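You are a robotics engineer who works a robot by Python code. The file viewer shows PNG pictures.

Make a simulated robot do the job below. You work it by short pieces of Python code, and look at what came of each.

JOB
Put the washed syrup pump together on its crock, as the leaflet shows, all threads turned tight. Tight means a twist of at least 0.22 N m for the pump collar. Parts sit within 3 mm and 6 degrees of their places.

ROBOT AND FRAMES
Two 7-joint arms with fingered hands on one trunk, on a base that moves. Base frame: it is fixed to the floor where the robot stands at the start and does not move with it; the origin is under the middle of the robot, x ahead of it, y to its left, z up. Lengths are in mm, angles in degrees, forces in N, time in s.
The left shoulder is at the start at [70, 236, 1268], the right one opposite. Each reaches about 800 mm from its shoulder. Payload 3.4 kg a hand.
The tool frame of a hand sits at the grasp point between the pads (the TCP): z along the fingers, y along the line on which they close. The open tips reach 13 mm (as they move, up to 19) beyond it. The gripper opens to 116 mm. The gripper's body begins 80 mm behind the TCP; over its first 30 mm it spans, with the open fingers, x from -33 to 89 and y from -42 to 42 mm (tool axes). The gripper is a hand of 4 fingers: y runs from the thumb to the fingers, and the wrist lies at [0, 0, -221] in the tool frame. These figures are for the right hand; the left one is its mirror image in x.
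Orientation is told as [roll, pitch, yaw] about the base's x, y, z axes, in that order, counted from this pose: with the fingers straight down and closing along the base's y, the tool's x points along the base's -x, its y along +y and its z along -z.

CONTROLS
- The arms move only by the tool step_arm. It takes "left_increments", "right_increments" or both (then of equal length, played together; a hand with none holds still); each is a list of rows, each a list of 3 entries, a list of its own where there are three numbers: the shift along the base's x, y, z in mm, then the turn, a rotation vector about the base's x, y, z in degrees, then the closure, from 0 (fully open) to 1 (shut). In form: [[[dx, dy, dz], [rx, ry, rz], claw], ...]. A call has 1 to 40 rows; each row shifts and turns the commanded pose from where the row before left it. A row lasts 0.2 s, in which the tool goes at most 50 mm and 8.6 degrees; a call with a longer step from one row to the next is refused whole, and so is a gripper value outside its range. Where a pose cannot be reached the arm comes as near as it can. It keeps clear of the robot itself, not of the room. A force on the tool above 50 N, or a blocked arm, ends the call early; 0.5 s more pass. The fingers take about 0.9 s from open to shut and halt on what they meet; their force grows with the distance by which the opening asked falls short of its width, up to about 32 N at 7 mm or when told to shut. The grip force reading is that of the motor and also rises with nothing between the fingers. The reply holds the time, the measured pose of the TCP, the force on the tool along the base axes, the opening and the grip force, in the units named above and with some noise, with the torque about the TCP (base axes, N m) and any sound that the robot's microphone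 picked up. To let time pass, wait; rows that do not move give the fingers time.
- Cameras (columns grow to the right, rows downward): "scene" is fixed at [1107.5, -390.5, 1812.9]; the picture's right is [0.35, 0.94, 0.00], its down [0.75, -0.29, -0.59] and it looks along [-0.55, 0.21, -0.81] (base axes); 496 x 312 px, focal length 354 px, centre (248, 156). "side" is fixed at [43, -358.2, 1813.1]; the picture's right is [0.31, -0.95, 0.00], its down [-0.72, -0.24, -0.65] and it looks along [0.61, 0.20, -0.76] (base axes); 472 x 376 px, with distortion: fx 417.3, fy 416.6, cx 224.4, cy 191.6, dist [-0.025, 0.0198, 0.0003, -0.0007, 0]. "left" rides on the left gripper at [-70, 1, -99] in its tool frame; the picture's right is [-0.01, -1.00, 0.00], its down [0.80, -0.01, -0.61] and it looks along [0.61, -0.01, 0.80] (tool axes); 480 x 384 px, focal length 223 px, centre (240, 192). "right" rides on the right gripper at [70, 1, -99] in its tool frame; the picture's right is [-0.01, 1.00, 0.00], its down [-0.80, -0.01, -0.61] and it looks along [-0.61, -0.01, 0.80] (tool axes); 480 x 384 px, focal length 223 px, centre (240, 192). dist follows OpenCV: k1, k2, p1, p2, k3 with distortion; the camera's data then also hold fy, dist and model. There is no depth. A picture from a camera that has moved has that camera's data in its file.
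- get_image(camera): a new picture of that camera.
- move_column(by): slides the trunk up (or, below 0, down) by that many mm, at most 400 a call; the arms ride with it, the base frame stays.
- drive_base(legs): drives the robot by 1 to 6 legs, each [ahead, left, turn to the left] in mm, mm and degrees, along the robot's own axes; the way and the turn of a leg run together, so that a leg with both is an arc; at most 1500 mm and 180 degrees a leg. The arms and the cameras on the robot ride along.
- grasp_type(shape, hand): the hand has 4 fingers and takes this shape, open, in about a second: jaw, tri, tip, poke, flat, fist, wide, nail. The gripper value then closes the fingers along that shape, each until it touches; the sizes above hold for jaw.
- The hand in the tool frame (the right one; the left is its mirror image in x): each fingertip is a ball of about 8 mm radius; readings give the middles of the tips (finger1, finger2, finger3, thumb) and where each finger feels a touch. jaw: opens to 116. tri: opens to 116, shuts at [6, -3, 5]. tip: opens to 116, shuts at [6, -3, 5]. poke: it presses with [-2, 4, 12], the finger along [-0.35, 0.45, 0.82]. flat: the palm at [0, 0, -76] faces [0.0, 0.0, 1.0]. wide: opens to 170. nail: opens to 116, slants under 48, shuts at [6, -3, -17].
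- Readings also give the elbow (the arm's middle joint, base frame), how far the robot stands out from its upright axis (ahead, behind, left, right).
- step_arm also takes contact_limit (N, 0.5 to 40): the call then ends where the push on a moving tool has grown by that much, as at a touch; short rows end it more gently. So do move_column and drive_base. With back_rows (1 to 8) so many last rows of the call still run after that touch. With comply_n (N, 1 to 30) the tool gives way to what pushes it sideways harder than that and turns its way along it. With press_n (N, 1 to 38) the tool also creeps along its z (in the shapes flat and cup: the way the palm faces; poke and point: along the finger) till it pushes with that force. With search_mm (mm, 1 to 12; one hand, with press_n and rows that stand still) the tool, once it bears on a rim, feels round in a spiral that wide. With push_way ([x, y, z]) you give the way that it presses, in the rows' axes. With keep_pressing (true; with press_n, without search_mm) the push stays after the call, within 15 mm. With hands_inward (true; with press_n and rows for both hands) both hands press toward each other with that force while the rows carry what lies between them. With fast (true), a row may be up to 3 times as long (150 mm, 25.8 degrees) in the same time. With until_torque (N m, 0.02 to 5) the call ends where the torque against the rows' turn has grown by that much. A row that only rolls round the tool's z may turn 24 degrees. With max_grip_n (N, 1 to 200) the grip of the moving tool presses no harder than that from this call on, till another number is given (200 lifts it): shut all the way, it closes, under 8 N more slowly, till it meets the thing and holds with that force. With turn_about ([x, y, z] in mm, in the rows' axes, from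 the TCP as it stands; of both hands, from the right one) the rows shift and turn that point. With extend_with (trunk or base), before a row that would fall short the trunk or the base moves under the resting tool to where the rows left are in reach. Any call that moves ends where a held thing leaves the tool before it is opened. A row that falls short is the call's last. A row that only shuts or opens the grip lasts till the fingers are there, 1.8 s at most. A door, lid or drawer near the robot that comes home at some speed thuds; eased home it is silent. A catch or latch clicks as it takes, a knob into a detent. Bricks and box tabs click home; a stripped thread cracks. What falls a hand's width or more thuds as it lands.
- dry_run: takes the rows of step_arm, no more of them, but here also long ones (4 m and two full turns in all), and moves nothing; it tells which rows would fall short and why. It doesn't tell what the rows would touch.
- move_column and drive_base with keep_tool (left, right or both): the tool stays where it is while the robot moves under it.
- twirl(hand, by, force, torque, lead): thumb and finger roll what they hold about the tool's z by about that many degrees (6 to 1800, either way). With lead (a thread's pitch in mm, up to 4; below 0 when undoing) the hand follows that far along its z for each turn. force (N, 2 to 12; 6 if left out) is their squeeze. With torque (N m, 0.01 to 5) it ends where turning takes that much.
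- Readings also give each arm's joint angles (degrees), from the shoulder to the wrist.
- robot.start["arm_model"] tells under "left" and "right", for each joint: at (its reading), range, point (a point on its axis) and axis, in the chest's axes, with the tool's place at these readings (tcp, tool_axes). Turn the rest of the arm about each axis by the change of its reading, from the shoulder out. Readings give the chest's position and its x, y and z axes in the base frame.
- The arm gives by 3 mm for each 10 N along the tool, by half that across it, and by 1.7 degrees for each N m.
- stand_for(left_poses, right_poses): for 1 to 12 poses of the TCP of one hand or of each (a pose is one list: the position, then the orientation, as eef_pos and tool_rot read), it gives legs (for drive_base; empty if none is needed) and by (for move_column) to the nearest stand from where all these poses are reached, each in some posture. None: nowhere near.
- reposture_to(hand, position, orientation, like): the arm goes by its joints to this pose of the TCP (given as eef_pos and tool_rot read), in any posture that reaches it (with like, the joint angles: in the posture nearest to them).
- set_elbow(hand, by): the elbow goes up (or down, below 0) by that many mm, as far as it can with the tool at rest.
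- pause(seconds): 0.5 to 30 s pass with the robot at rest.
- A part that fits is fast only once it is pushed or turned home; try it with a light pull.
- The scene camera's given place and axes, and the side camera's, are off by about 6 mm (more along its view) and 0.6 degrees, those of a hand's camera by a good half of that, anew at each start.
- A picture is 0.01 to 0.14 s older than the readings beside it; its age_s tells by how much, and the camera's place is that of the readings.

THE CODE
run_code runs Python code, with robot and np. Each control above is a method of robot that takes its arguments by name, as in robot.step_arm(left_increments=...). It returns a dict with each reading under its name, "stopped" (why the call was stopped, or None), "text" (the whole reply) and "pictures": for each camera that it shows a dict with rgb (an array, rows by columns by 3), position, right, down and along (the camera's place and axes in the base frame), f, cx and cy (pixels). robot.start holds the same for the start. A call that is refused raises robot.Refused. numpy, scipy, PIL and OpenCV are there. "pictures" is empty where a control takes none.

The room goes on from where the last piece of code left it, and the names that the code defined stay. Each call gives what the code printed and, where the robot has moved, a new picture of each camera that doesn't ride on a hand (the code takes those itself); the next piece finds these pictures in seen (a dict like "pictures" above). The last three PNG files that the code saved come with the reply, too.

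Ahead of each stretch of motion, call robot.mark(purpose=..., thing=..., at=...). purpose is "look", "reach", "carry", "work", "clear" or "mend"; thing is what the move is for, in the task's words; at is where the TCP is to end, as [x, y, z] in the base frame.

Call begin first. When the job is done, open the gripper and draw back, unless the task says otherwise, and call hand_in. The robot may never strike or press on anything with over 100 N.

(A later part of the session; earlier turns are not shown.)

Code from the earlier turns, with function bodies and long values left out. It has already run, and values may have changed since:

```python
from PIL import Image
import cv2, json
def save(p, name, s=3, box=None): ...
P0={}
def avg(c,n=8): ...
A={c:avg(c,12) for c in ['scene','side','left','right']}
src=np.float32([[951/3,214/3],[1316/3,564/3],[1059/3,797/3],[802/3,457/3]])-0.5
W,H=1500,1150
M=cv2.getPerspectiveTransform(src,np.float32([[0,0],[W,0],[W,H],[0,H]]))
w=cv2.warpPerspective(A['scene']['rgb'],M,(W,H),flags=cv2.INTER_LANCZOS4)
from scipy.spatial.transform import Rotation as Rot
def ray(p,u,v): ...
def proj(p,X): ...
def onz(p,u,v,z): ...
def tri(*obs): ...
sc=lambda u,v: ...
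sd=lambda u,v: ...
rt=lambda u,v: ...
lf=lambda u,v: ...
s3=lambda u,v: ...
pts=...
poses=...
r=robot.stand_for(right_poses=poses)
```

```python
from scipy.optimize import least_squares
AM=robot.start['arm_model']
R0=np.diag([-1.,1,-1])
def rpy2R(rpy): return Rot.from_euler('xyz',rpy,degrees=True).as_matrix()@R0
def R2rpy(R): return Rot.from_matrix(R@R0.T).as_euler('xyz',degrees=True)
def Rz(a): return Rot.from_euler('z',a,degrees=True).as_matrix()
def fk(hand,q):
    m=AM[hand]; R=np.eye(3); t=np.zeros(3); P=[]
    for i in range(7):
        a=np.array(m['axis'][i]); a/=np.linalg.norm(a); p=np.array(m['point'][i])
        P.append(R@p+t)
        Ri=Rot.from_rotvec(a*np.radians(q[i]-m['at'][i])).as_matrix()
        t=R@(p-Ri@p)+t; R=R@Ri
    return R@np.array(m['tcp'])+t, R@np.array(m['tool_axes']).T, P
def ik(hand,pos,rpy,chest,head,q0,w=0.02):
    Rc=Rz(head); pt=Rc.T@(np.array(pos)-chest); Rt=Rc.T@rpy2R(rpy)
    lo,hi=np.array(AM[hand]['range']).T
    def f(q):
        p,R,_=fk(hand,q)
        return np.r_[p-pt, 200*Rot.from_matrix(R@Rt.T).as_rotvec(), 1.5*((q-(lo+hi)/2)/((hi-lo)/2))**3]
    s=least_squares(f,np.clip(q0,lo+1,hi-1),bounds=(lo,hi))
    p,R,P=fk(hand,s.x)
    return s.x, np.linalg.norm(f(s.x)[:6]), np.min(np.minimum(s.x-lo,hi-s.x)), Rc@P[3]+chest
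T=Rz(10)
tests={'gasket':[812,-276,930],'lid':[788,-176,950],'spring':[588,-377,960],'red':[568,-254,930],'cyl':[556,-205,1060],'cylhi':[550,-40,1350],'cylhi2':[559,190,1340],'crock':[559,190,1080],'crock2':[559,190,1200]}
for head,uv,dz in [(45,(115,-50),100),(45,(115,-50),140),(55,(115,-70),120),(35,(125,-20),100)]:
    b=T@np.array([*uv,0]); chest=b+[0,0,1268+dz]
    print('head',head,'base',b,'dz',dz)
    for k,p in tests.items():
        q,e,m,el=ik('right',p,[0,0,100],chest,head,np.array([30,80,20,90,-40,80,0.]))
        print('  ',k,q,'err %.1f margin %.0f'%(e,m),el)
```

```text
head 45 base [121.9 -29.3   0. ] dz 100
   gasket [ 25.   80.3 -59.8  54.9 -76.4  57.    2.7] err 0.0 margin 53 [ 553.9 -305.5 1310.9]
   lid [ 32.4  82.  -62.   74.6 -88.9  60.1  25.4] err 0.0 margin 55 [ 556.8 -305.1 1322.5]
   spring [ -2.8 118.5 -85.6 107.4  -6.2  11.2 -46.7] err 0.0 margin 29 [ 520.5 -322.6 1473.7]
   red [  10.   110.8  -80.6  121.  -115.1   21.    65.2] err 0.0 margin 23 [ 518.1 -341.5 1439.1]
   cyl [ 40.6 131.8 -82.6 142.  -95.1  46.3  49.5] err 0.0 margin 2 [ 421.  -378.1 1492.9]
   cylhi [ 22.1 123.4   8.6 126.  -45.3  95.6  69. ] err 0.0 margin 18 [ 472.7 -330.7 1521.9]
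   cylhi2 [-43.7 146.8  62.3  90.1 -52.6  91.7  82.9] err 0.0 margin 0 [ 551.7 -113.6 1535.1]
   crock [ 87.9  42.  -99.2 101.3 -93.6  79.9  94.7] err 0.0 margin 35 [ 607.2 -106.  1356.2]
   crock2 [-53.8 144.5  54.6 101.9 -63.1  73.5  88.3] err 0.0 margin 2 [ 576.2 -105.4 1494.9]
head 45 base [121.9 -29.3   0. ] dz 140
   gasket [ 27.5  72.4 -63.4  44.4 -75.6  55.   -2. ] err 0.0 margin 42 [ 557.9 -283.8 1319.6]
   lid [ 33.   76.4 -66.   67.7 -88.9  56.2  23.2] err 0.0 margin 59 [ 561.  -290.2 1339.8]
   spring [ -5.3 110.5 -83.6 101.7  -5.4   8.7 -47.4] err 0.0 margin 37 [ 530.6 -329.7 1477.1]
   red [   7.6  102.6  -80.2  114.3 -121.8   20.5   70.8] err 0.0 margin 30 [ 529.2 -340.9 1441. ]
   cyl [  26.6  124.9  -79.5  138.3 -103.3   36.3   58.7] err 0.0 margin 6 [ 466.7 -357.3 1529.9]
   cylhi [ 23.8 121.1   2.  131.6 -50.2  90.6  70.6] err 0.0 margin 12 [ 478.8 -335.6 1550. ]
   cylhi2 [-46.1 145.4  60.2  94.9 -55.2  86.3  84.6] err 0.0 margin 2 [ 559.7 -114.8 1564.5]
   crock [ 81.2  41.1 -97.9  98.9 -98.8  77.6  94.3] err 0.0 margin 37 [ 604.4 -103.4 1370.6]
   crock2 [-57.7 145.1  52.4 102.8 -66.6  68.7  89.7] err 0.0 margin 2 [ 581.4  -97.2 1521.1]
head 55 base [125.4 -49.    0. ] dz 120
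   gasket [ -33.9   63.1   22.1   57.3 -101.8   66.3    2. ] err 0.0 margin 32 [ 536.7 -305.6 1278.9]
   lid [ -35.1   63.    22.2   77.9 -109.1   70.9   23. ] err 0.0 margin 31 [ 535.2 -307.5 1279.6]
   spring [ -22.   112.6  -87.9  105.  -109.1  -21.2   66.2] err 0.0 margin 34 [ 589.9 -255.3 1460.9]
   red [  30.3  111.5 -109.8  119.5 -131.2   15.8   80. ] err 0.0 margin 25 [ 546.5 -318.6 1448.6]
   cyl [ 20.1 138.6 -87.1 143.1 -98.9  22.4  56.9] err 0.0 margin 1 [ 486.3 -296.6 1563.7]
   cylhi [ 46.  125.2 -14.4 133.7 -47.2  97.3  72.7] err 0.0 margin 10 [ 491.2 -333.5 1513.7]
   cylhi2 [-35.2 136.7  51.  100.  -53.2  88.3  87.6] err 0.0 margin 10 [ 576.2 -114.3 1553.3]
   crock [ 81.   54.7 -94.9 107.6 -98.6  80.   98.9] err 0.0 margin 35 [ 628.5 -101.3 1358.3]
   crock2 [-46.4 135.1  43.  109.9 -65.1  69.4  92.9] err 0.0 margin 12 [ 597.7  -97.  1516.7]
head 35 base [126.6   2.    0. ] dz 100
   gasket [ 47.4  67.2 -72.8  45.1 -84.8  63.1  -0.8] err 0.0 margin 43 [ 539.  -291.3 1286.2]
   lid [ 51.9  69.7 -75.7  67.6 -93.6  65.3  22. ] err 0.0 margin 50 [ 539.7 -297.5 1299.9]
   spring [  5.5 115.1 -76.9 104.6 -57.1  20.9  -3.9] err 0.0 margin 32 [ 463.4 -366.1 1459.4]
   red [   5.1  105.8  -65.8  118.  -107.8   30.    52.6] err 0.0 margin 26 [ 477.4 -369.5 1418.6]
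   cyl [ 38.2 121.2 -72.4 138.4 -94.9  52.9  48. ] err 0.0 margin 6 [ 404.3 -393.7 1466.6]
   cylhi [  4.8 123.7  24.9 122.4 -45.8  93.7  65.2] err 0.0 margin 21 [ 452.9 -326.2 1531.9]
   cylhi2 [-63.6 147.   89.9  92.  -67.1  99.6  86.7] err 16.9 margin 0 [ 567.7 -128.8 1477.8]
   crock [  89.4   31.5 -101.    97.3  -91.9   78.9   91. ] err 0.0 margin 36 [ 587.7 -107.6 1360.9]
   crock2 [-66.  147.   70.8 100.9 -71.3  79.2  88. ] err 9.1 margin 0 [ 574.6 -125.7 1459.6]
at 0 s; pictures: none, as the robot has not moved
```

```python
import itertools,time
tests={'gasket':[812,-276,930],'lid':[788,-176,950],'spring':[588,-377,960],'red':[568,-254,930],'cyl':[556,-205,1060],'cylup':[556,-205,1200],'cylhi':[556,-40,1350],'cylhi2':[559,190,1340],'crock':[559,190,1080],'crock2':[559,190,1200]}
q00=np.array(AM['right']['at']); q00[6]=40
for head,uv,dz in [(35,(115,20),60),(35,(115,60),60),(40,(100,20),60),(45,(90,0),60),(45,(100,40),30),(55,(85,-20),60),(30,(125,40),60)]:
    b=T@np.array([*uv,0]); chest=b+[0,0,1268+dz]
    sh=chest+Rz(head)@[67,-235,0]
    print('head',head,'base',b,'dz',dz,'sh',sh)
    for k,p in tests.items():
        best=None
        for qq in ([30,80,-60,90,-80,70,30.],q00,[70,70,-70,110,-80,90,70.]):
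            q,e,m,el=ik('right',p,[0,0,100],chest,head,np.array(qq))
            if best is None or m-e>best[2]-best[1]: best=(q,e,m,el)
        q,e,m,el=best
        print('   %7s d=%.0f'%(k,np.linalg.norm(np.array(p)+[0,0,221]-sh)),q.round(),'err %.1f margin %.0f'%(e,m),el.round())
```

```text
head 35 base [109.8  39.7   0. ] dz 60 sh [ 299.5 -114.4 1328. ]
    gasket d=566 [ 54.  68. -74.  37. -83.  69.  -9.] err 0.0 margin 35 [ 528. -252. 1259.]
       lid d=517 [ 56.  74. -75.  65. -91.  70.  15.] err 0.0 margin 45 [ 519. -273. 1277.]
    spring d=417 [ 11. 120. -81. 100. -45.  29. -19.] err 0.0 margin 27 [ 430. -331. 1438.]
       red d=351 [ 10. 115. -70. 117. -89.  28.  33.] err 0.0 margin 27 [ 443. -331. 1418.]
       cyl d=276 [ 52. 128. -77. 135. -86.  62.  34.] err 0.0 margin 9 [ 342. -369. 1423.]
     cylup d=288 [ 67. 132. -58. 132. -69.  91.  30.] err 0.0 margin 12 [ 306. -378. 1406.]
     cylhi d=361 [ 14. 126.  17. 115. -44. 100.  55.] err 0.0 margin 15 [ 413. -299. 1498.]
    cylhi2 d=463 [ 132.   31. -105.   86.  -55.  101.   77.] err 0.0 margin 14 [ 523. -104. 1489.]
     crock d=401 [  95.   40. -101.  104.  -88.   82.   88.] err 0.0 margin 33 [ 574. -111. 1344.]
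    crock2 d=411 [ 114.   39. -103.  101.  -71.   89.   85.] err 0.0 margin 26 [ 560. -115. 1418.]
head 35 base [102.8  79.1   0. ] dz 60 sh [ 292.5  -75.  1328. ]
    gasket d=584 [ 57.  58. -73.  12. -82.  71. -25.] err 3.0 margin 10 [ 537. -171. 1245.]
       lid d=529 [ 54.  75. -74.  60. -88.  69.   8.] err 0.0 margin 46 [ 509. -237. 1277.]
    spring d=447 [  7. 117. -81.  91. -29.  31. -35.] err 0.0 margin 30 [ 433. -289. 1429.]
       red d=373 [ 10. 116. -73. 112. -76.  25.  17.] err 0.0 margin 31 [ 434. -291. 1423.]
       cyl d=298 [ 53. 131. -80. 130. -83.  61.  24.] err 0.0 margin 14 [ 320. -330. 1427.]
     cylup d=308 [ 70. 135. -62. 127. -71.  92.  22.] err 0.0 margin 12 [ 284. -340. 1401.]
     cylhi d=360 [ 24. 127.   5. 115. -45. 101.  48.] err 0.0 margin 14 [ 383. -278. 1491.]
    cylhi2 d=442 [ 133.   39. -105.   92.  -56.  102.   77.] err 0.0 margin 13 [ 520. -101. 1481.]
     crock d=377 [  94.   49. -100.  111.  -90.   83.   87.] err 0.0 margin 32 [ 565. -112. 1339.]
    crock2 d=387 [ 115.   47. -103.  108.  -72.   91.   84.] err 0.0 margin 24 [ 552. -115. 1410.]
head 40 base [95.  37.1  0. ] dz 60 sh [ 297.4  -99.9 1328. ]
    gasket d=572 [ 49.  70. -71.  31. -79.  68. -14.] err 0.0 margin 29 [ 530. -229. 1258.]
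       lid d=521 [ 48.  79. -69.  64. -88.  68.  13.] err 0.0 margin 47 [ 517. -260. 1283.]
    spring d=428 [  4. 121. -84.  97. -21.  26. -38.] err 0.0 margin 26 [ 454. -295. 1443.]
       red d=358 [  8. 118. -75. 115. -79.  22.  26.] err 0.0 margin 29 [ 456. -300. 1431.]
       cyl d=283 [ 54. 134. -82. 133. -84.  60.  30.] err 0.0 margin 11 [ 335. -353. 1430.]
     cylup d=294 [ 73. 137. -63. 131. -71.  94.  28.] err 0.0 margin 10 [ 300. -367. 1393.]
     cylhi d=360 [ 24. 127.   5. 115. -45. 101.  53.] err 0.0 margin 14 [ 406. -293. 1492.]
    cylhi2 d=455 [ 133.   39. -106.   88.  -57.  103.   78.] err 0.0 margin 12 [ 527. -102. 1480.]
     crock d=391 [  94.   48. -100.  107.  -89.   83.   88.] err 0.0 margin 32 [ 572. -112. 1338.]
    crock2 d=401 [ 114.   47. -103.  104.  -73.   91.   85.] err 0.0 margin 24 [ 560. -115. 1408.]
head 45 base [88.6 15.6  0. ] dz 60 sh [ 302.2 -103.2 1328. ]
    gasket d=567 [ 38.  77. -66.  36. -74.  66. -11.] err 0.0 margin 34 [ 532. -242. 1267.]
       lid d=516 [ 36.  84. -61.  66. -84.  66.  14.] err 0.0 margin 49 [ 523. -264. 1294.]
    spring d=422 [ -2. 122. -88.  98.  -0.  24. -53.] err 0.0 margin 25 [ 481. -275. 1448.]
       red d=353 [  5. 120. -78. 117. -74.  16.  25.] err 0.0 margin 27 [ 477. -284. 1441.]
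       cyl d=277 [ 54. 138. -85. 135. -84.  58.  31.] err 0.0 margin 9 [ 340. -352. 1439.]
     cylup d=289 [ 79. 141. -66. 132. -72.  97.  29.] err 0.0 margin 6 [ 306. -374. 1378.]
     cylhi d=357 [ 29. 127.  -0. 116. -45. 102.  55.] err 0.0 margin 13 [ 416. -297. 1487.]
    cylhi2 d=454 [ 133.   42. -107.   88.  -59.  104.   80.] err 0.0 margin 11 [ 536. -101. 1474.]
     crock d=391 [ 93.  53. -98. 107. -90.  84.  89.] err 0.0 margin 31 [ 577. -112. 1334.]
    crock2 d=401 [ 114.   51. -103.  104.  -74.   92.   87.] err 0.0 margin 23 [ 567. -114. 1402.]
head 45 base [91.5 56.8  0. ] dz 30 sh [ 305.1  -62.  1298. ]
    gasket d=570 [ 37.  80. -64.  33. -72.  69. -17.] err 0.0 margin 31 [ 531. -212. 1250.]
       lid d=512 [ 12.  92. -40.  68. -77.  65.   9.] err 0.0 margin 50 [ 516. -239. 1293.]
    spring d=439 [ -5. 124. -92.  93.  13.  31. -68.] err 0.0 margin 23 [ 485. -227. 1426.]
       red d=357 [  8. 126. -85. 116. -47.  17.  -6.] err 0.0 margin 21 [ 462. -241. 1437.]
       cyl d=289 [ 63. 146. -86. 132. -80.  67.  20.] err 0.0 margin 1 [ 298. -319. 1396.]
     cylup d=314 [ 81. 144. -63. 126. -71. 103.  21.] err 0.0 margin 3 [ 291. -333. 1342.]
     cylhi d=371 [ 37. 131.  -6. 112. -44. 108.  49.] err 0.0 margin 7 [ 393. -270. 1456.]
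    cylhi2 d=444 [-26. 138.  52.  92. -47. 100.  73.] err 0.0 margin 9 [ 502. -100. 1487.]
     crock d=358 [ 97.  62. -97. 115. -88.  87.  88.] err 0.0 margin 28 [ 575. -114. 1314.]
    crock2 d=378 [ 119.   58. -102.  110.  -71.   97.   86.] err 0.0 margin 18 [ 565. -111. 1375.]
head 55 base [87.2 -4.9  0. ] dz 60 sh [ 318.1  -84.8 1328. ]
    gasket d=558 [  6.  90. -60.  43. -45.  56. -16.] err 0.0 margin 41 [ 552. -228. 1303.]
       lid d=504 [  9. 100. -57.  71. -59.  51.   9.] err 0.0 margin 47 [ 550. -232. 1353.]
    spring d=424 [ -30.  118.  -90.   98. -122.  -36.   82.] err 0.0 margin 29 [ 556. -189. 1419.]
       red d=350 [ -3. 122. -88. 117.   6.   5. -50.] err 0.0 margin 25 [ 524. -221. 1451.]
       cyl d=271 [ 44. 147. -90. 134. -76.  48.  26.] err 12.5 margin 0 [ 375. -306. 1482.]
     cylup d=282 [101. 147. -72. 132. -80. 115.  31.] err 7.5 margin 0 [ 337. -357. 1296.]
     cylhi d=343 [ 48. 131. -16. 119. -46. 107.  58.] err 0.0 margin 8 [ 429. -296. 1465.]
    cylhi2 d=433 [-24. 134.  44.  95. -49.  97.  78.] err 0.0 margin 13 [ 527. -108. 1506.]
     crock d=366 [ 89.  67. -93. 113. -92.  86.  92.] err 0.0 margin 29 [ 592. -112. 1324.]
    crock2 d=377 [-31. 127.  36. 110. -61.  78.  84.] err 0.0 margin 20 [ 553. -111. 1470.]
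head 30 base [116.2  61.1   0. ] dz 60 sh [ 291.7 -108.9 1328. ]
    gasket d=574 [ 60.  59. -78.  27. -85.  70. -14.] err 0.0 margin 25 [ 528. -227. 1251.]
       lid d=525 [ 61.  68. -79.  62. -92.  71.  13.] err 0.0 margin 44 [ 513. -262. 1271.]
    spring d=426 [ 15. 116. -76.  97. -55.  34. -14.] err 0.0 margin 31 [ 405. -341. 1423.]
       red d=359 [ 11. 111. -66. 115. -90.  33.  30.] err 0.0 margin 29 [ 422. -339. 1405.]
       cyl d=285 [ 48. 123. -72. 133. -86.  62.  32.] err 0.0 margin 11 [ 336. -365. 1420.]
     cylup d=296 [ 61. 128. -53. 130. -68.  89.  28.] err 0.0 margin 14 [ 299. -369. 1418.]
     cylhi d=366 [  8. 126.  22. 113. -44.  99.  52.] err 0.0 margin 16 [ 401. -293. 1502.]
    cylhi2 d=464 [ 132.   28. -104.   85.  -54.  100.   75.] err 0.0 margin 15 [ 512. -103. 1493.]
     crock d=402 [  96.   36. -102.  104.  -87.   81.   87.] err 0.0 margin 34 [ 566. -111. 1347.]
    crock2 d=412 [ 115.   35. -103.  101.  -70.   88.   83.] err 0.0 margin 27 [ 550. -115. 1423.]
at 0 s; pictures: none, as the robot has not moved
```

```python
def show(r,hands=('right',),extra=False):
    print('t',r['time'],'stopped:',r['stopped'])
    for h in hands:
        print(' ',h,'pos',r[h+'_eef_pos'],'rot',r[h+'_tool_rot'],'F',r[h+'_contact_force'],'M',r[h+'_moment'],'gap',r[h+'_finger_gap'],'grip',r[h+'_grasp_force'])
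        if extra: print('    q',r[h+'_joint angles'],'elbow',r[h+'_elbow'],'tips',r[h+'_fingertips'])
    known=('time','left_','right_','trunk','robot x','stands','chest','at ')
    for l in r['text'].split('\n'):
        if not l.startswith(known) or 'touch' in l: print('  >',l)
robot.mark(purpose='reach',thing='lid',at=[788,-176,955])
r=robot.move_column(by=60); show(r,('left','right'))
r=robot.drive_base(legs=[[124,-5,35]]); print(r['text'])
B={c:avg(c,6) for c in ['left','right']}
save(B['left'],'b.png',2.5); save(B['right'],'c.png',2.5)
```

```text
t 1.4 stopped: None
  left pos [472.5, 48.0, 1313.7] rot [0.1, 0.2, 0.0] F [-0.1, 0.6, -0.4] M [-0.04, 0.01, -0.01] gap 115.9 grip 0.0
  right pos [297.9, -182.4, 1293.9] rot [0.2, 0.1, -0.1] F [1.0, 0.4, -1.1] M [-0.02, -0.01, 0.0] gap 115.6 grip 0.1
time: 3.9
left_eef_pos: [480.0, 340.6, 1311.6]
left_tool_rot: [0.1, 0.2, 34.7]
left_contact_force: [-0.4, 0.7, 0.4]
left_moment: [-0.01, 0.01, 0.02]
left_finger_gap: 115.9
left_grasp_force: 0.1
left_shape: jaw
left_fingertips: [[-18.6, 66.8, 5.7], [19.3, 66.3, 5.2], [18.9, -66.4, 4.6], [-18.8, -65.3, 4.7]]
left_joint angles: [115.1, 18.1, -86.6, 77.0, -68.6, 105.8, -27.3]
left_elbow: [211.7, 452.8, 1445.0]
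right_eef_pos: [468.1, 51.8, 1294.4]
right_tool_rot: [0.1, 0.1, 34.4]
right_contact_force: [0.0, -0.1, 0.4]
right_moment: [-0.01, 0.03, -0.01]
right_finger_gap: 115.6
right_grasp_force: 0.0
right_shape: jaw
right_fingertips: [[19.5, 65.3, 5.3], [-19.2, 65.5, 5.3], [-18.7, -66.3, 5.1], [19.1, -65.2, 4.9]]
right_joint angles: [-1.4, 135.8, 38.5, 129.7, -34.5, 81.8, 142.9]
right_elbow: [435.1, -253.2, 1538.2]
trunk travel left (down, up): [-835.0, 105.0]
robot x, y, heading: [117.5, 31.4, 34.5]
stands out: [569.0, 263.0, 358.0, 489.0]
chest position: [122.2, 33.9, 1327.5]
chest axes: [[0.8234, 0.5674, -0.003], [-0.5674, 0.8234, 0.0004], [0.0027, 0.0014, 1.0]]
at 4 s; pictures: scene, side, b.png, c.png
```

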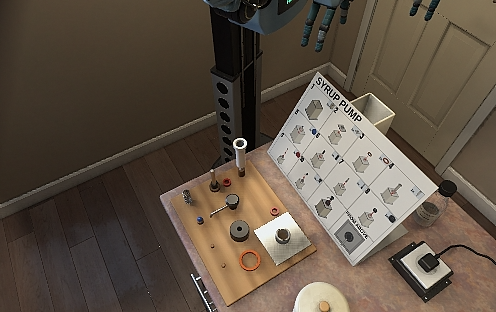

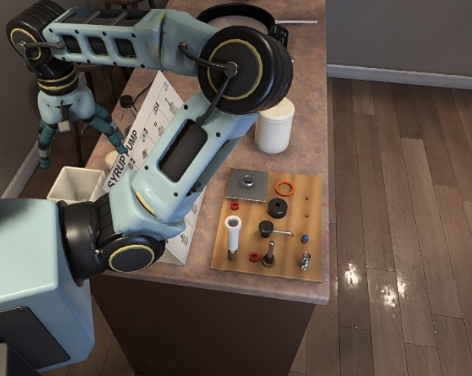

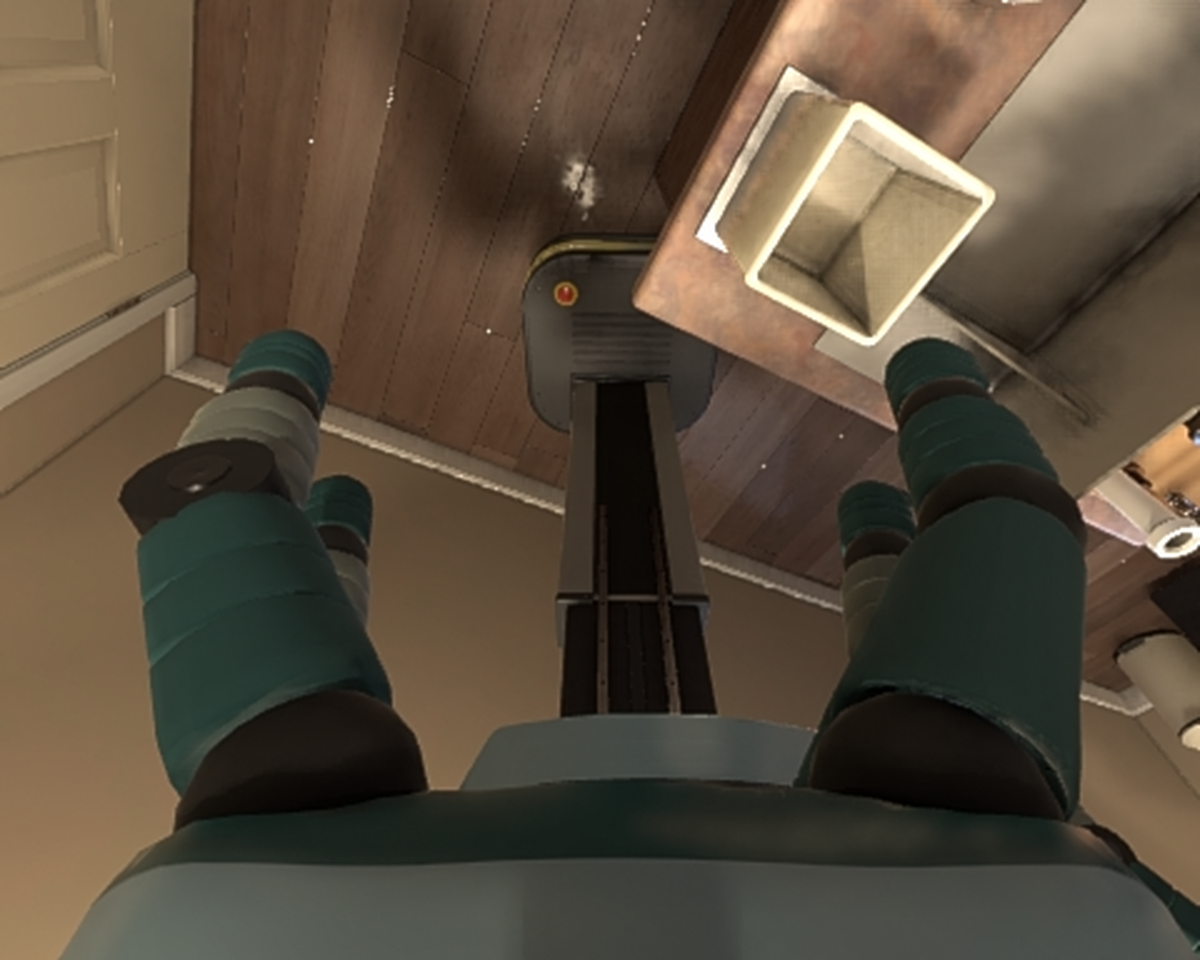

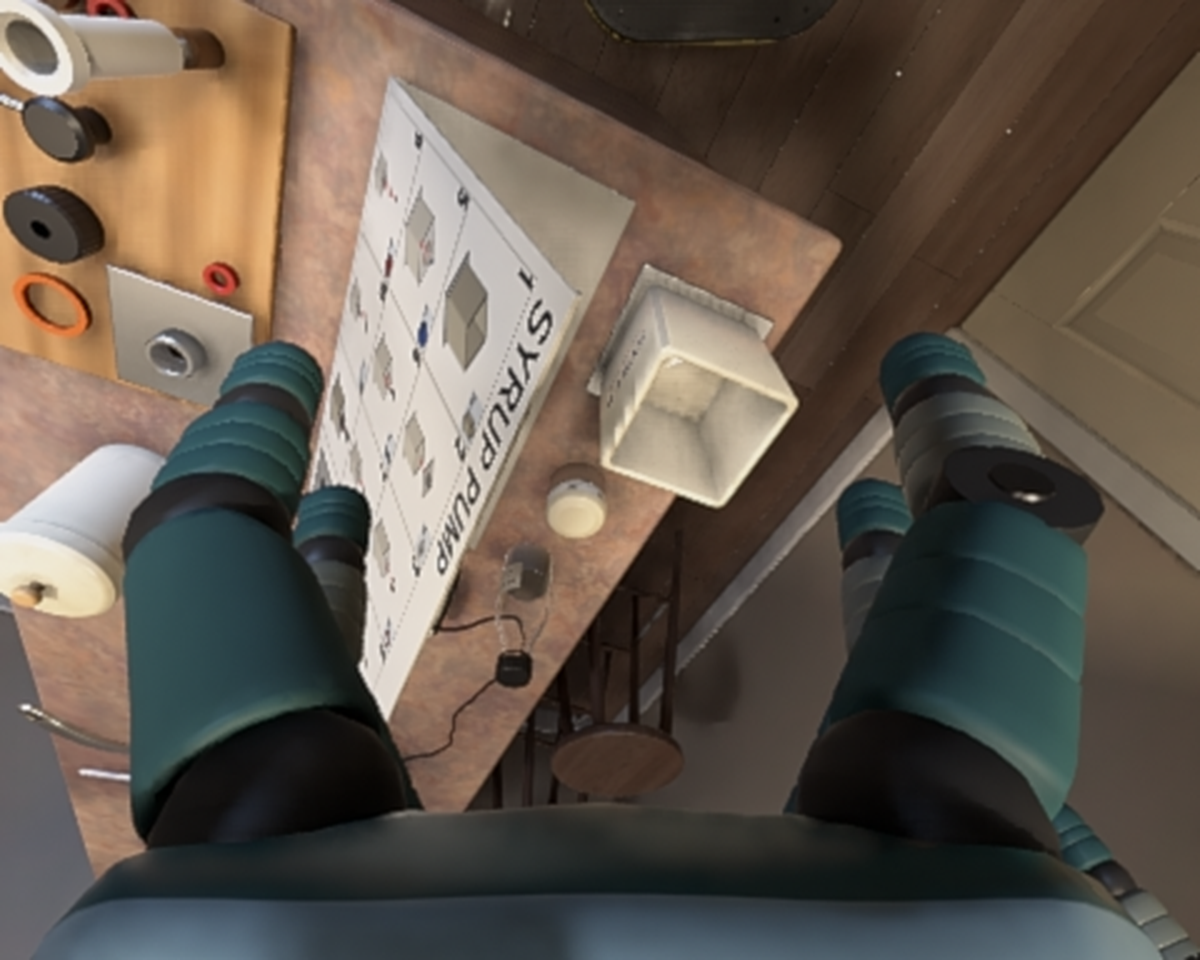

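```python
from scipy.spatial.transform import Slerp
from scipy.ndimage import gaussian_filter1d
def state(hand='right',n=3):
    rs=[robot.get_image(camera=hand) for i in range(n)]
    p=np.mean([r[hand+'_eef_pos'] for r in rs],0)
    R=Rot.from_matrix([rpy2R(r[hand+'_tool_rot']) for r in rs]).mean().as_matrix()
    return p,R,rs[-1]
def shot(c,n=6):
    rs=[robot.get_image(camera=c) for i in range(n)]
    ims=[r['pictures'][c] for r in rs]
    p=dict(ims[0]); p['rgb']=np.clip(np.mean([i['rgb'].astype(float) for i in ims],0)+.5,0,255).astype(np.uint8)
    for k in ('position','right','down','along'): p[k]=np.mean([i[k] for i in ims],0)
    if c in('left','right'):
        p['tcp']=np.mean([r[c+'_eef_pos'] for r in rs],0)
        p['R']=Rot.from_matrix([rpy2R(r[c+'_tool_rot']) for r in rs]).mean().as_matrix()
    p['cam']=c
    return p
def plan(p0,R0_,wps,g0,step=36,rstep=7.0,blend=25,n=None,ease=True):
    """wps: list of (pos, rpy or None, grip or None); smooth rows through the way points"""
    Ps=[np.array(p0,float)];Rs=[R0_];Gs=[g0]
    for w in wps:
        Ps.append(np.array(w[0],float)); Rs.append(Rs[-1] if len(w)<2 or w[1] is None else (rpy2R(w[1]) if np.ndim(w[1])==1 else w[1])); Gs.append(Gs[-1] if len(w)<3 or w[2] is None else w[2])
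    RR=Rot.from_matrix(Rs)
    L=[max(np.linalg.norm(Ps[i+1]-Ps[i])/step, np.degrees((RR[i+1]*RR[i].inv()).magnitude())/rstep,1e-3) for i in range(len(wps))]
    S=np.r_[0,np.cumsum(L)]
    N=600; s=np.linspace(0,S[-1],N)
    P=np.c_[[np.interp(s,S,np.array(Ps)[:,k]) for k in range(3)]].T
    if len(wps)>1 and blend>0:
        sig=blend/step/(S[-1]/N)/1.5; pad=N-1
        Pp=np.r_[2*P[0]-P[pad:0:-1],P,2*P[-1]-P[-2:-pad-2:-1]]
        P=gaussian_filter1d(Pp,min(sig,N/5),axis=0)[pad:pad+N]
    if n is None: n=int(np.ceil(S[-1]+(1.4 if ease else 0)))
    n=max(n,1)
    v=np.ones(n)
    if ease and n>=3: v[0]=.5; v[-1]=.4
    if ease and n>=6: v[-2]=.8
    t=np.r_[0,np.cumsum(v)]/v.sum()*S[-1]; t[-1]=S[-1]
    Q=np.c_[[np.interp(t,s,P[:,k]) for k in range(3)]].T; Q[0]=Ps[0]; Q[-1]=Ps[-1]
    O=Slerp(S,RR)(np.clip(t,0,S[-1])); G=np.interp(t,S,Gs)
    return [[(Q[i+1]-Q[i]).tolist(), np.degrees((O[i+1]*O[i].inv()).as_rotvec()).tolist(), float(G[i+1])] for i in range(n)]
GR={'left':0.,'right':0.}
def rows_to(wps,hand='right',**k):
    p,R,_=state(hand); return plan(p,R,wps,GR[hand],**k)
def run(rows,hand='right',quiet=False,**kw):
    r=robot.step_arm(**{hand+'_increments':rows},**kw); GR[hand]=rows[-1][2]
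    if not quiet: show(r,(hand,),True)
    return r
def dry(rows,hand='right'):
    print(robot.dry_run(**{hand+'_increments':rows})['text'])
B={c:shot(c) for c in ['left','right','side','scene']}
bl=lambda u,v:(B['left'],u/2.5,v/2.5); br=lambda u,v:(B['right'],u/2.5,v/2.5)
for k,o in {'nl':[bl(745,281),br(799,402),lf(217,174)],'nr':[bl(871,346),br(663,346),lf(422,138)],'fr':[bl(997,194),br(600,467)],'fl':[bl(858,101),br(720,507)],
  'lid2':[br(251,316),sc(963,607)],'lid1':[br(108,266),sc(727,741)]}.items(): print(k,*tri(*o))
C=np.array([559,190,0.]); fw=np.array([np.cos(np.radians(-42)),np.sin(np.radians(-42)),0])
Lp=C-fw*176+[0,0,1150]; print(Lp)
rowsL=rows_to([(Lp,[0,35,138])],'left'); print(len(rowsL)); dry(rowsL,'left')
rowsR=rows_to([([600,-90,1290],[0,0,70]),([770,-185,1120],[0,0,100])]); print(len(rowsR)); dry(rowsR)
dry(rows_to([([600,-90,1290],[0,0,70]),([770,-185,1120],[0,0,100]),([812,-276,930],)]))
save(B['left'],'a.png',8,(265,15,415,150)); save(B['right'],'b.png',8,(220,90,340,225))
```

```text
Traceback (most recent call last):
  File "code8", line 50, in <module>
    B={c:shot(c) for c in ['left','right','side','scene']}
         ~~~~^^^
  File "code8", line 14, in shot
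    p['tcp']=np.mean([r[c+'_eef_pos'] for r in rs],0)
                      ~^^^^^^^^^^^^^^
KeyError: 'left_eef_pos'
at 4 s; pictures: none, as the robot has not moved
```

```python
g=robot.get_image(camera='right'); print(g.keys()); print(g['text'])
for i in range(4):
    g=robot.get_image(camera='right')['pictures']['right']; print(np.round(g['position'],2).tolist(), g['along'].tolist())
def camR(p): return np.c_[p['right'],p['down'],p['along']]
np.set_printoptions(precision=4)
for h in ('left','right'):
  for rr,pp in ((robot.start,P0[h]),(r,g if h=='right' else robot.get_image(camera='left')['pictures']['left'])):
    Rt=rpy2R(rr[h+'_tool_rot']); print(h,Rt.T@(pp['position']-np.array(rr[h+'_eef_pos']))); print((Rt.T@camR(pp)).T)
np.set_printoptions(precision=1)
```

```text
dict_keys(['stopped', 'text', 'taken', 'pictures'])
taken
[410.5, 11.3, 1394.3] [0.5013, 0.3405, -0.7955]
[410.5, 11.3, 1394.3] [0.5013, 0.3405, -0.7955]
[410.5, 11.3, 1394.3] [0.5013, 0.3405, -0.7955]
[410.5, 11.3, 1394.3] [0.5013, 0.3405, -0.7955]
left [-69.8266   1.4    -99.422 ]
[[-0.0094 -1.      0.0004]
 [ 0.7952 -0.0077 -0.6063]
 [ 0.6063 -0.0054  0.7953]]
left [-71.237   -0.6179 -98.7505]
[[-0.008  -1.      0.0006]
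 [ 0.7942 -0.0067 -0.6076]
 [ 0.6076 -0.0042  0.7943]]
right [  67.6204   -0.7598 -101.3197]
[[-0.0076  0.9999 -0.0009]
 [-0.7963 -0.0067 -0.6049]
 [-0.6048 -0.0038  0.7964]]
right [ 70.582   -0.7009 -99.7783]
[[-0.0076  1.     -0.0012]
 [-0.7944 -0.0067 -0.6074]
 [-0.6074 -0.0037  0.7944]]
at 4 s; pictures: none, as the robot has not moved
```

```python
print(P0['right']['position'].tolist(),A['right']['position'].tolist(),B['right']['position'].tolist())
def orth(M):
    U,_,V=np.linalg.svd(M); return U@V
MR={'right':orth(np.array([[-0.0076,1,-0.001],[-0.7953,-0.0067,-0.6062],[-0.6061,-0.0038,0.7954]]).T),
    'left':orth(np.array([[-0.0087,-1,0.0005],[0.7947,-0.0072,-0.607],[0.607,-0.0048,0.7948]]).T)}
MT={'right':np.array([70,0.6,-99.3]),'left':np.array([-70,0.8,-99.1])}
def toolpose(p,h):
    R=orth(camR(p))@MR[h].T; return p['position']-R@MT[h],R
def state(hand='right'):
    p=robot.get_image(camera=hand)['pictures'][hand]
    t,R=toolpose(p,hand); return t,R,p
def shot(c,n=6):
    ims=[robot.get_image(camera=c)['pictures'][c] for i in range(n)]
    p=dict(ims[-1]); p['rgb']=np.clip(np.mean([i['rgb'].astype(float) for i in ims],0)+.5,0,255).astype(np.uint8)
    if c in('left','right'): p['tcp'],p['R']=toolpose(p,c)
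    p['cam']=c
    return p
B={c:shot(c) for c in ['left','right','side','scene']}
print(B['right']['tcp'],R2rpy(B['right']['R']),B['left']['tcp'],R2rpy(B['left']['R']))
bl=lambda u,v:(B['left'],u/2.5,v/2.5); br=lambda u,v:(B['right'],u/2.5,v/2.5)
for k,o in {'nl':[bl(745,281),br(799,402),lf(217,174)],'nr':[bl(871,346),br(663,346),lf(422,138)],'fr':[bl(997,194),br(600,467)],'fl':[bl(858,101),br(720,507)],
  'lid2':[br(251,316),sc(963,607)],'lid1':[br(108,266),sc(727,741)]}.items(): print(k,*tri(*o))
C=np.array([559,190,0.]); fw=np.array([np.cos(np.radians(-42)),np.sin(np.radians(-42)),0])
Lp=C-fw*176+[0,0,1150]; print(Lp)
rowsL=rows_to([(Lp,[0,35,138])],'left'); print(len(rowsL)); dry(rowsL,'left')
rowsR=rows_to([([600,-90,1290],[0,0,70]),([770,-185,1120],[0,0,100])]); print(len(rowsR)); dry(rowsR)
dry(rows_to([([600,-90,1290],[0,0,70]),([770,-185,1120],[0,0,100]),([812,-276,930],)]))
save(B['left'],'a.png',8,(265,15,415,150)); save(B['right'],'b.png',8,(220,90,340,225))
```

```text
[229.4, -182.2, 1334.2] [229.4, -182.2, 1334.2] [410.5, 11.3, 1394.3]
[ 468.5   50.5 1295. ] [ 0.1  0.  34.4] [ 481.7  340.1 1311.3] [ 0.1  0.2 34.7]
nl [ 494.7  237.2 1046. ] [1.3 1.7 1. ]
nr [ 512.9  133.2 1046. ] [1.2 1.3 2.2]
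fr [ 618.1  152.6 1048. ] [0.2 0.2]
fl [ 599.4  256.  1047.2] [1.5 1.5]
lid2 [ 721.8 -131.1  934.3] [3.3 3.3]
lid1 [ 742.  -237.1  934.2] [1.9 1.9]
[ 428.2  307.8 1150. ]
17
every row is in reach
left fingertips at the last pose, as now bent (base frame): [[372.0, 266.0, 1137.0], [395.0, 245.0, 1159.0], [483.0, 344.0, 1159.0], [460.0, 364.0, 1137.0]]
14
every row is in reach
right fingertips at the last pose, as now bent (base frame): [[706.0, -215.0, 1115.0], [700.0, -178.0, 1115.0], [829.0, -155.0, 1115.0], [836.0, -192.0, 1115.0]]
every row is in reach
right fingertips at the last pose, as now bent (base frame): [[748.0, -306.0, 925.0], [741.0, -269.0, 925.0], [871.0, -246.0, 925.0], [878.0, -283.0, 925.0]]
at 4 s; pictures: scene, side, a.png, b.png
```

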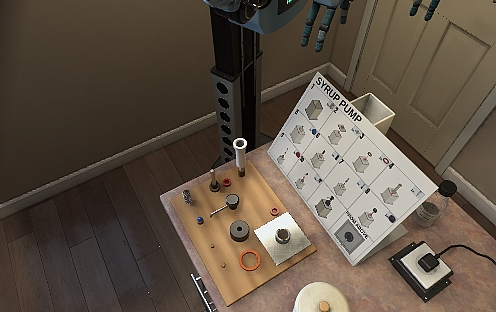

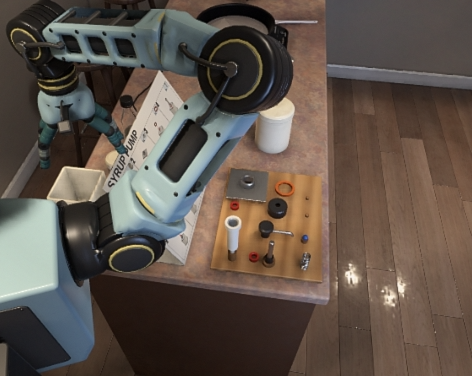

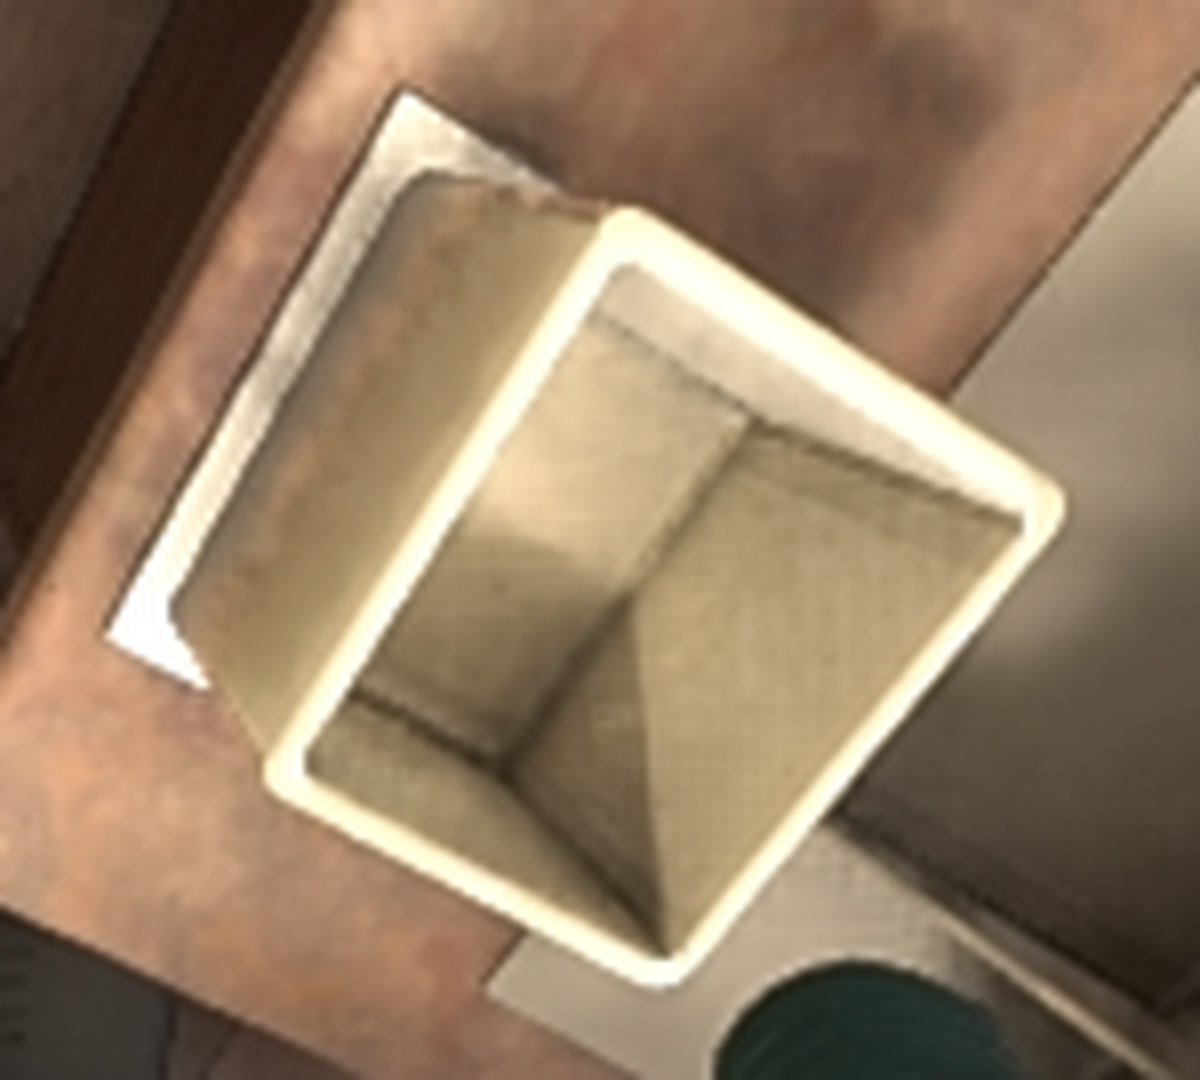

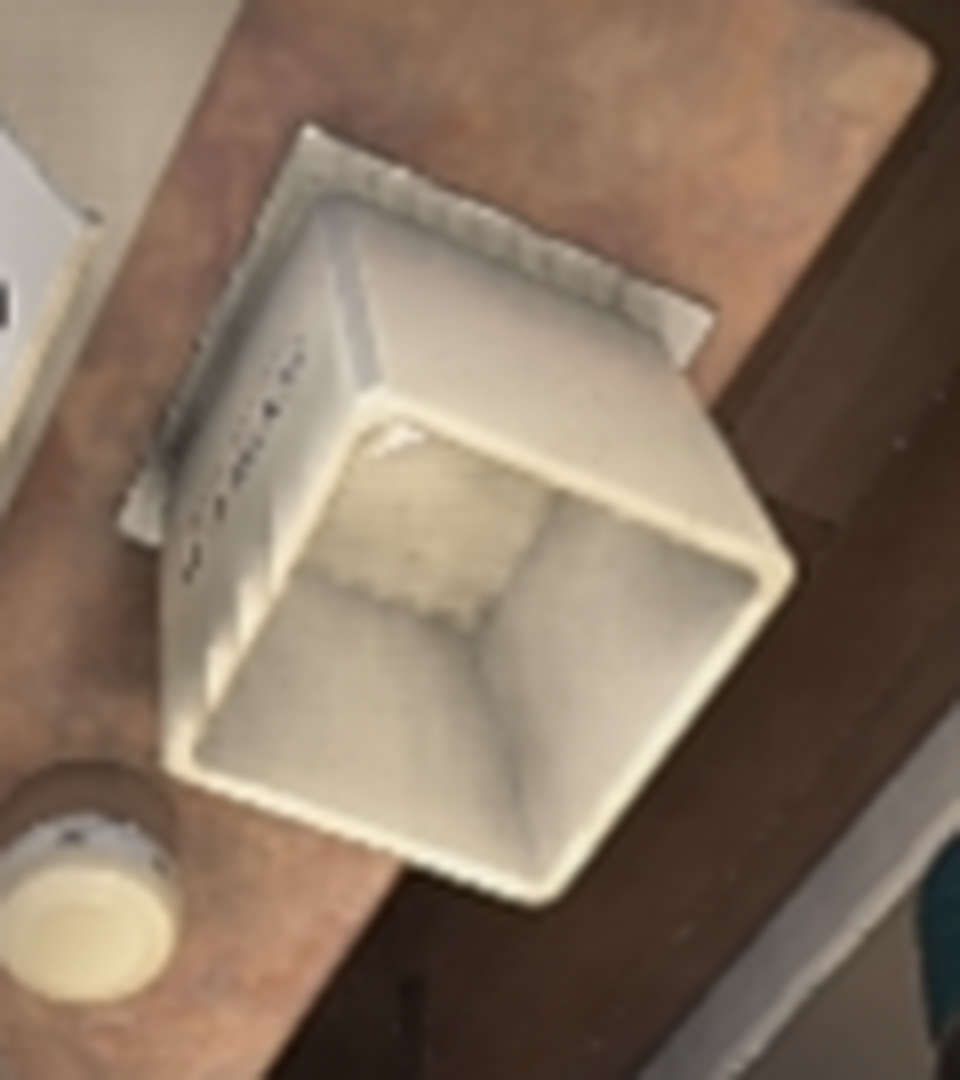

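```python
C=np.array([556.3,194.8,0.])
Lp=C-fw*178+[0,0,1140]
rowsL=rows_to([(Lp,[0,35,138])],'left',n=17)
rowsR=rows_to([([600,-90,1280],[0,0,70]),([770,-185,1090],[0,0,100])],n=17)
robot.mark(purpose='reach',thing='lid',at=[770,-185,1090])
r=robot.step_arm(left_increments=rowsL,right_increments=rowsR); show(r,('left','right'),True)
D={c:shot(c) for c in ['left','right']}
print(D['right']['tcp'],R2rpy(D['right']['R']),D['left']['tcp'],R2rpy(D['left']['R']))
save(D['left'],'b.png',2.5); save(D['right'],'c.png',3)
```

```text
t 8.8 stopped: None
  left pos [420.0, 313.5, 1143.4] rot [0.0, 35.0, 137.8] F [0.6, 1.2, 0.5] M [0.0, 0.01, 0.04] gap 115.9 grip 0.0
    q [99.1, 58.5, -99.7, 126.9, -81.1, 51.1, 78.8] elbow [57.1, 543.6, 1346.6] tips [[-18.6, 66.8, 5.7], [19.3, 66.3, 5.2], [18.9, -66.4, 4.6], [-18.8, -65.3, 4.7]]
  right pos [766.4, -186.3, 1090.3] rot [0.2, -0.1, 99.9] F [0.6, -0.1, 0.7] M [-0.01, 0.0, -0.01] gap 115.6 grip 0.1
    q [25.2, 86.5, -24.3, 86.8, -93.1, 90.8, 22.9] elbow [495.5, -327.7, 1312.0] tips [[19.5, 65.3, 5.3], [-19.2, 65.5, 5.3], [-18.7, -66.3, 5.1], [19.1, -65.2, 4.9]]
  > left joints allow a turn about the tool's z of: [250.0, -90.0]
  > right joints allow a turn about the tool's z of: [150.0, -190.0]
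[ 767.6 -186.  1091.3] [ 0.1 -0.1 99.9] [ 422.   313.3 1143.4] [  0.   34.9 137.9]
at 9 s; pictures: scene, side, b.png, c.png
```

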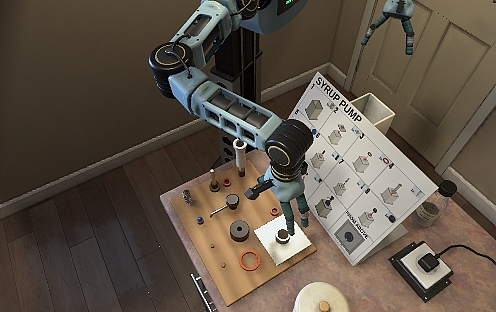

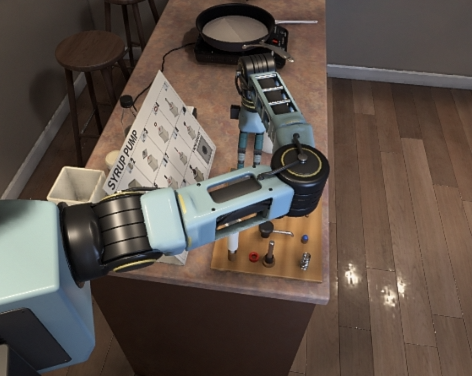

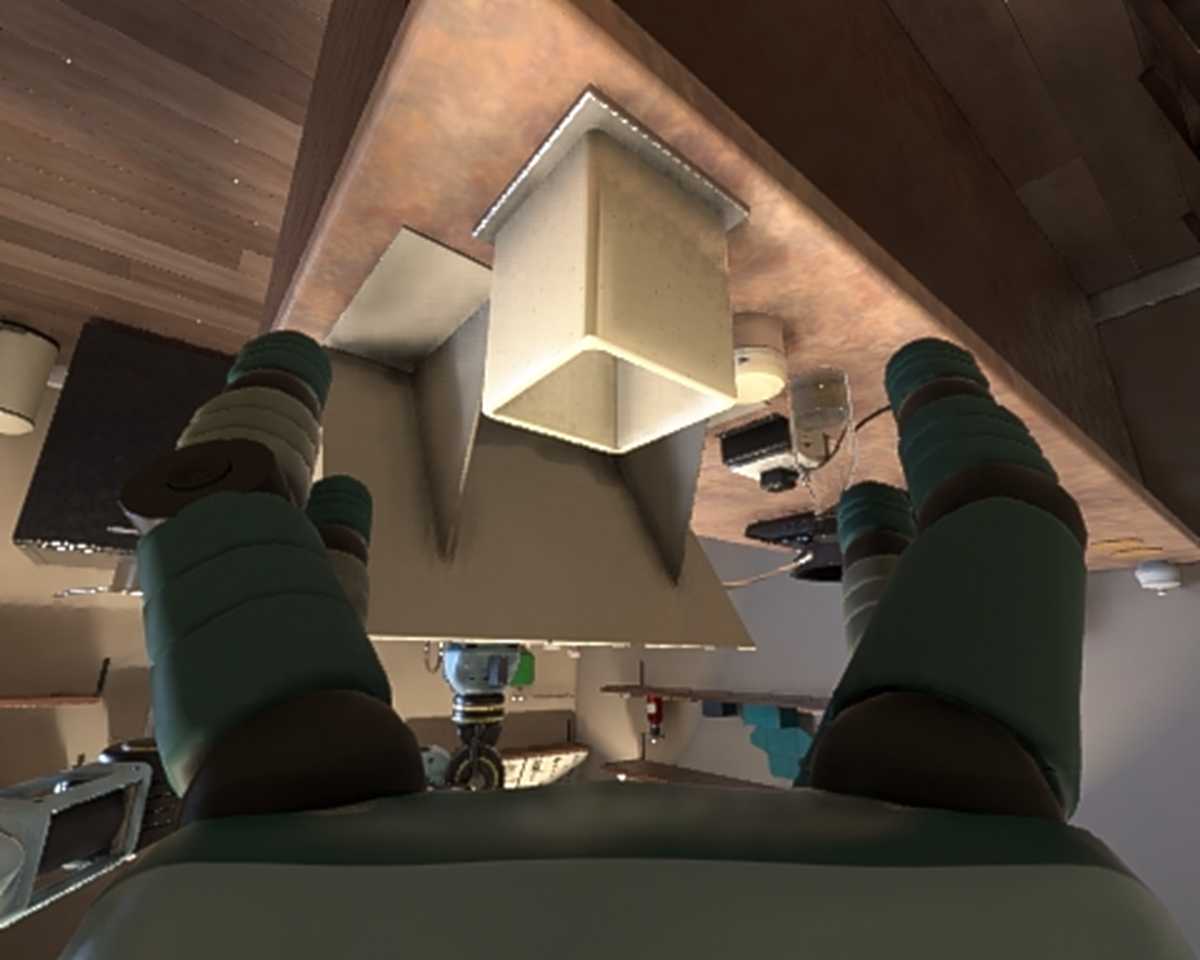

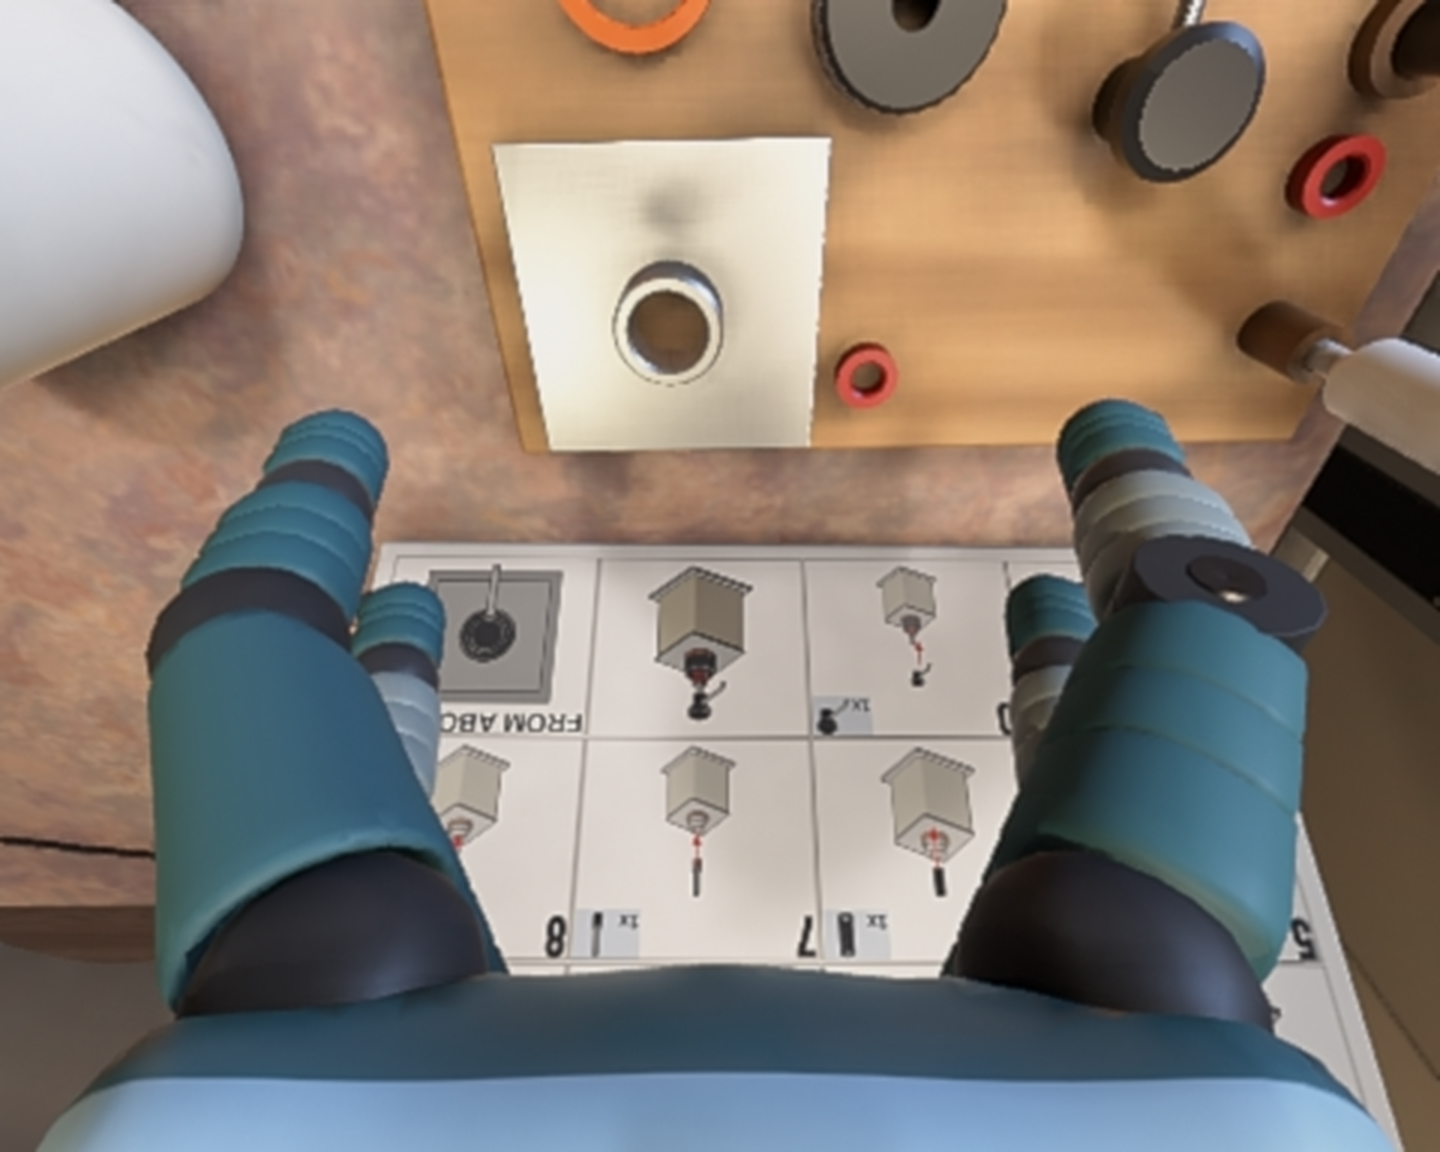

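```python
p=D['right']
Image.fromarray(p['rgb'][::-1,::-1]).crop((130,55,370,210)).resize((1440,930),Image.LANCZOS).save('a.png')
save(p,'b.png',9,(155,35,310,160))
dr=lambda u,v:(D['right'],u/3,v/3)
print(tri(dr(830,138),br(108,266),sc(727,741)),tri(dr(810,446),br(251,316),sc(963,607)))
print(tri(dr(493,145),sc(887,986),sd(954,487)),tri(dr(551,450),sc(1131,830),sd(805,474)))
print('red far',tri(dr(866,378),br(217,279),rt(622,602)))
print('neck',tri(dr(668,330),br(170,355),rt(610,660)))
print('red near',tri(dr(1345,177),rt(525,505)))
print('head',tri(dr(1200,110),br(50,128),rt(521,580)))
print('collar',tri(dr(912,8),br(41,229),rt(521,623)))
print('board nl',tri(dr(1292,438),br(294,27),rt(624,448),lf(929,118)))
```

```text
(array([ 741.6, -238.9,  933.8]), array([3.6, 0.2, 3.7])) (array([ 721.2, -132.3,  933.1]), array([3. , 2. , 4.8]))
(array([ 850.3, -221.2,  941.4]), array([5.4, 4.5, 2.9])) (array([ 830.1, -115.6,  940.7]), array([5.2, 5.5, 3.1]))
red far (array([ 704.8, -164.7,  930.7]), array([1.8, 1.1, 2.4]))
neck (array([ 784.2, -177.3,  948.7]), array([0.8, 0.9, 1.6]))
red near (array([ 566. , -257.6,  930.2]), array([2.2, 2.2]))
head (array([ 642.2, -265.9,  958. ]), array([1.6, 2.9, 3.5]))
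collar (array([ 727.7, -275.6,  943.5]), array([1. , 3.8, 3.9]))
board nl (array([ 510.1, -164.5,  919.9]), array([3.3, 1.6, 1.9, 1.5]))
at 9 s; pictures: a.png, b.png
```

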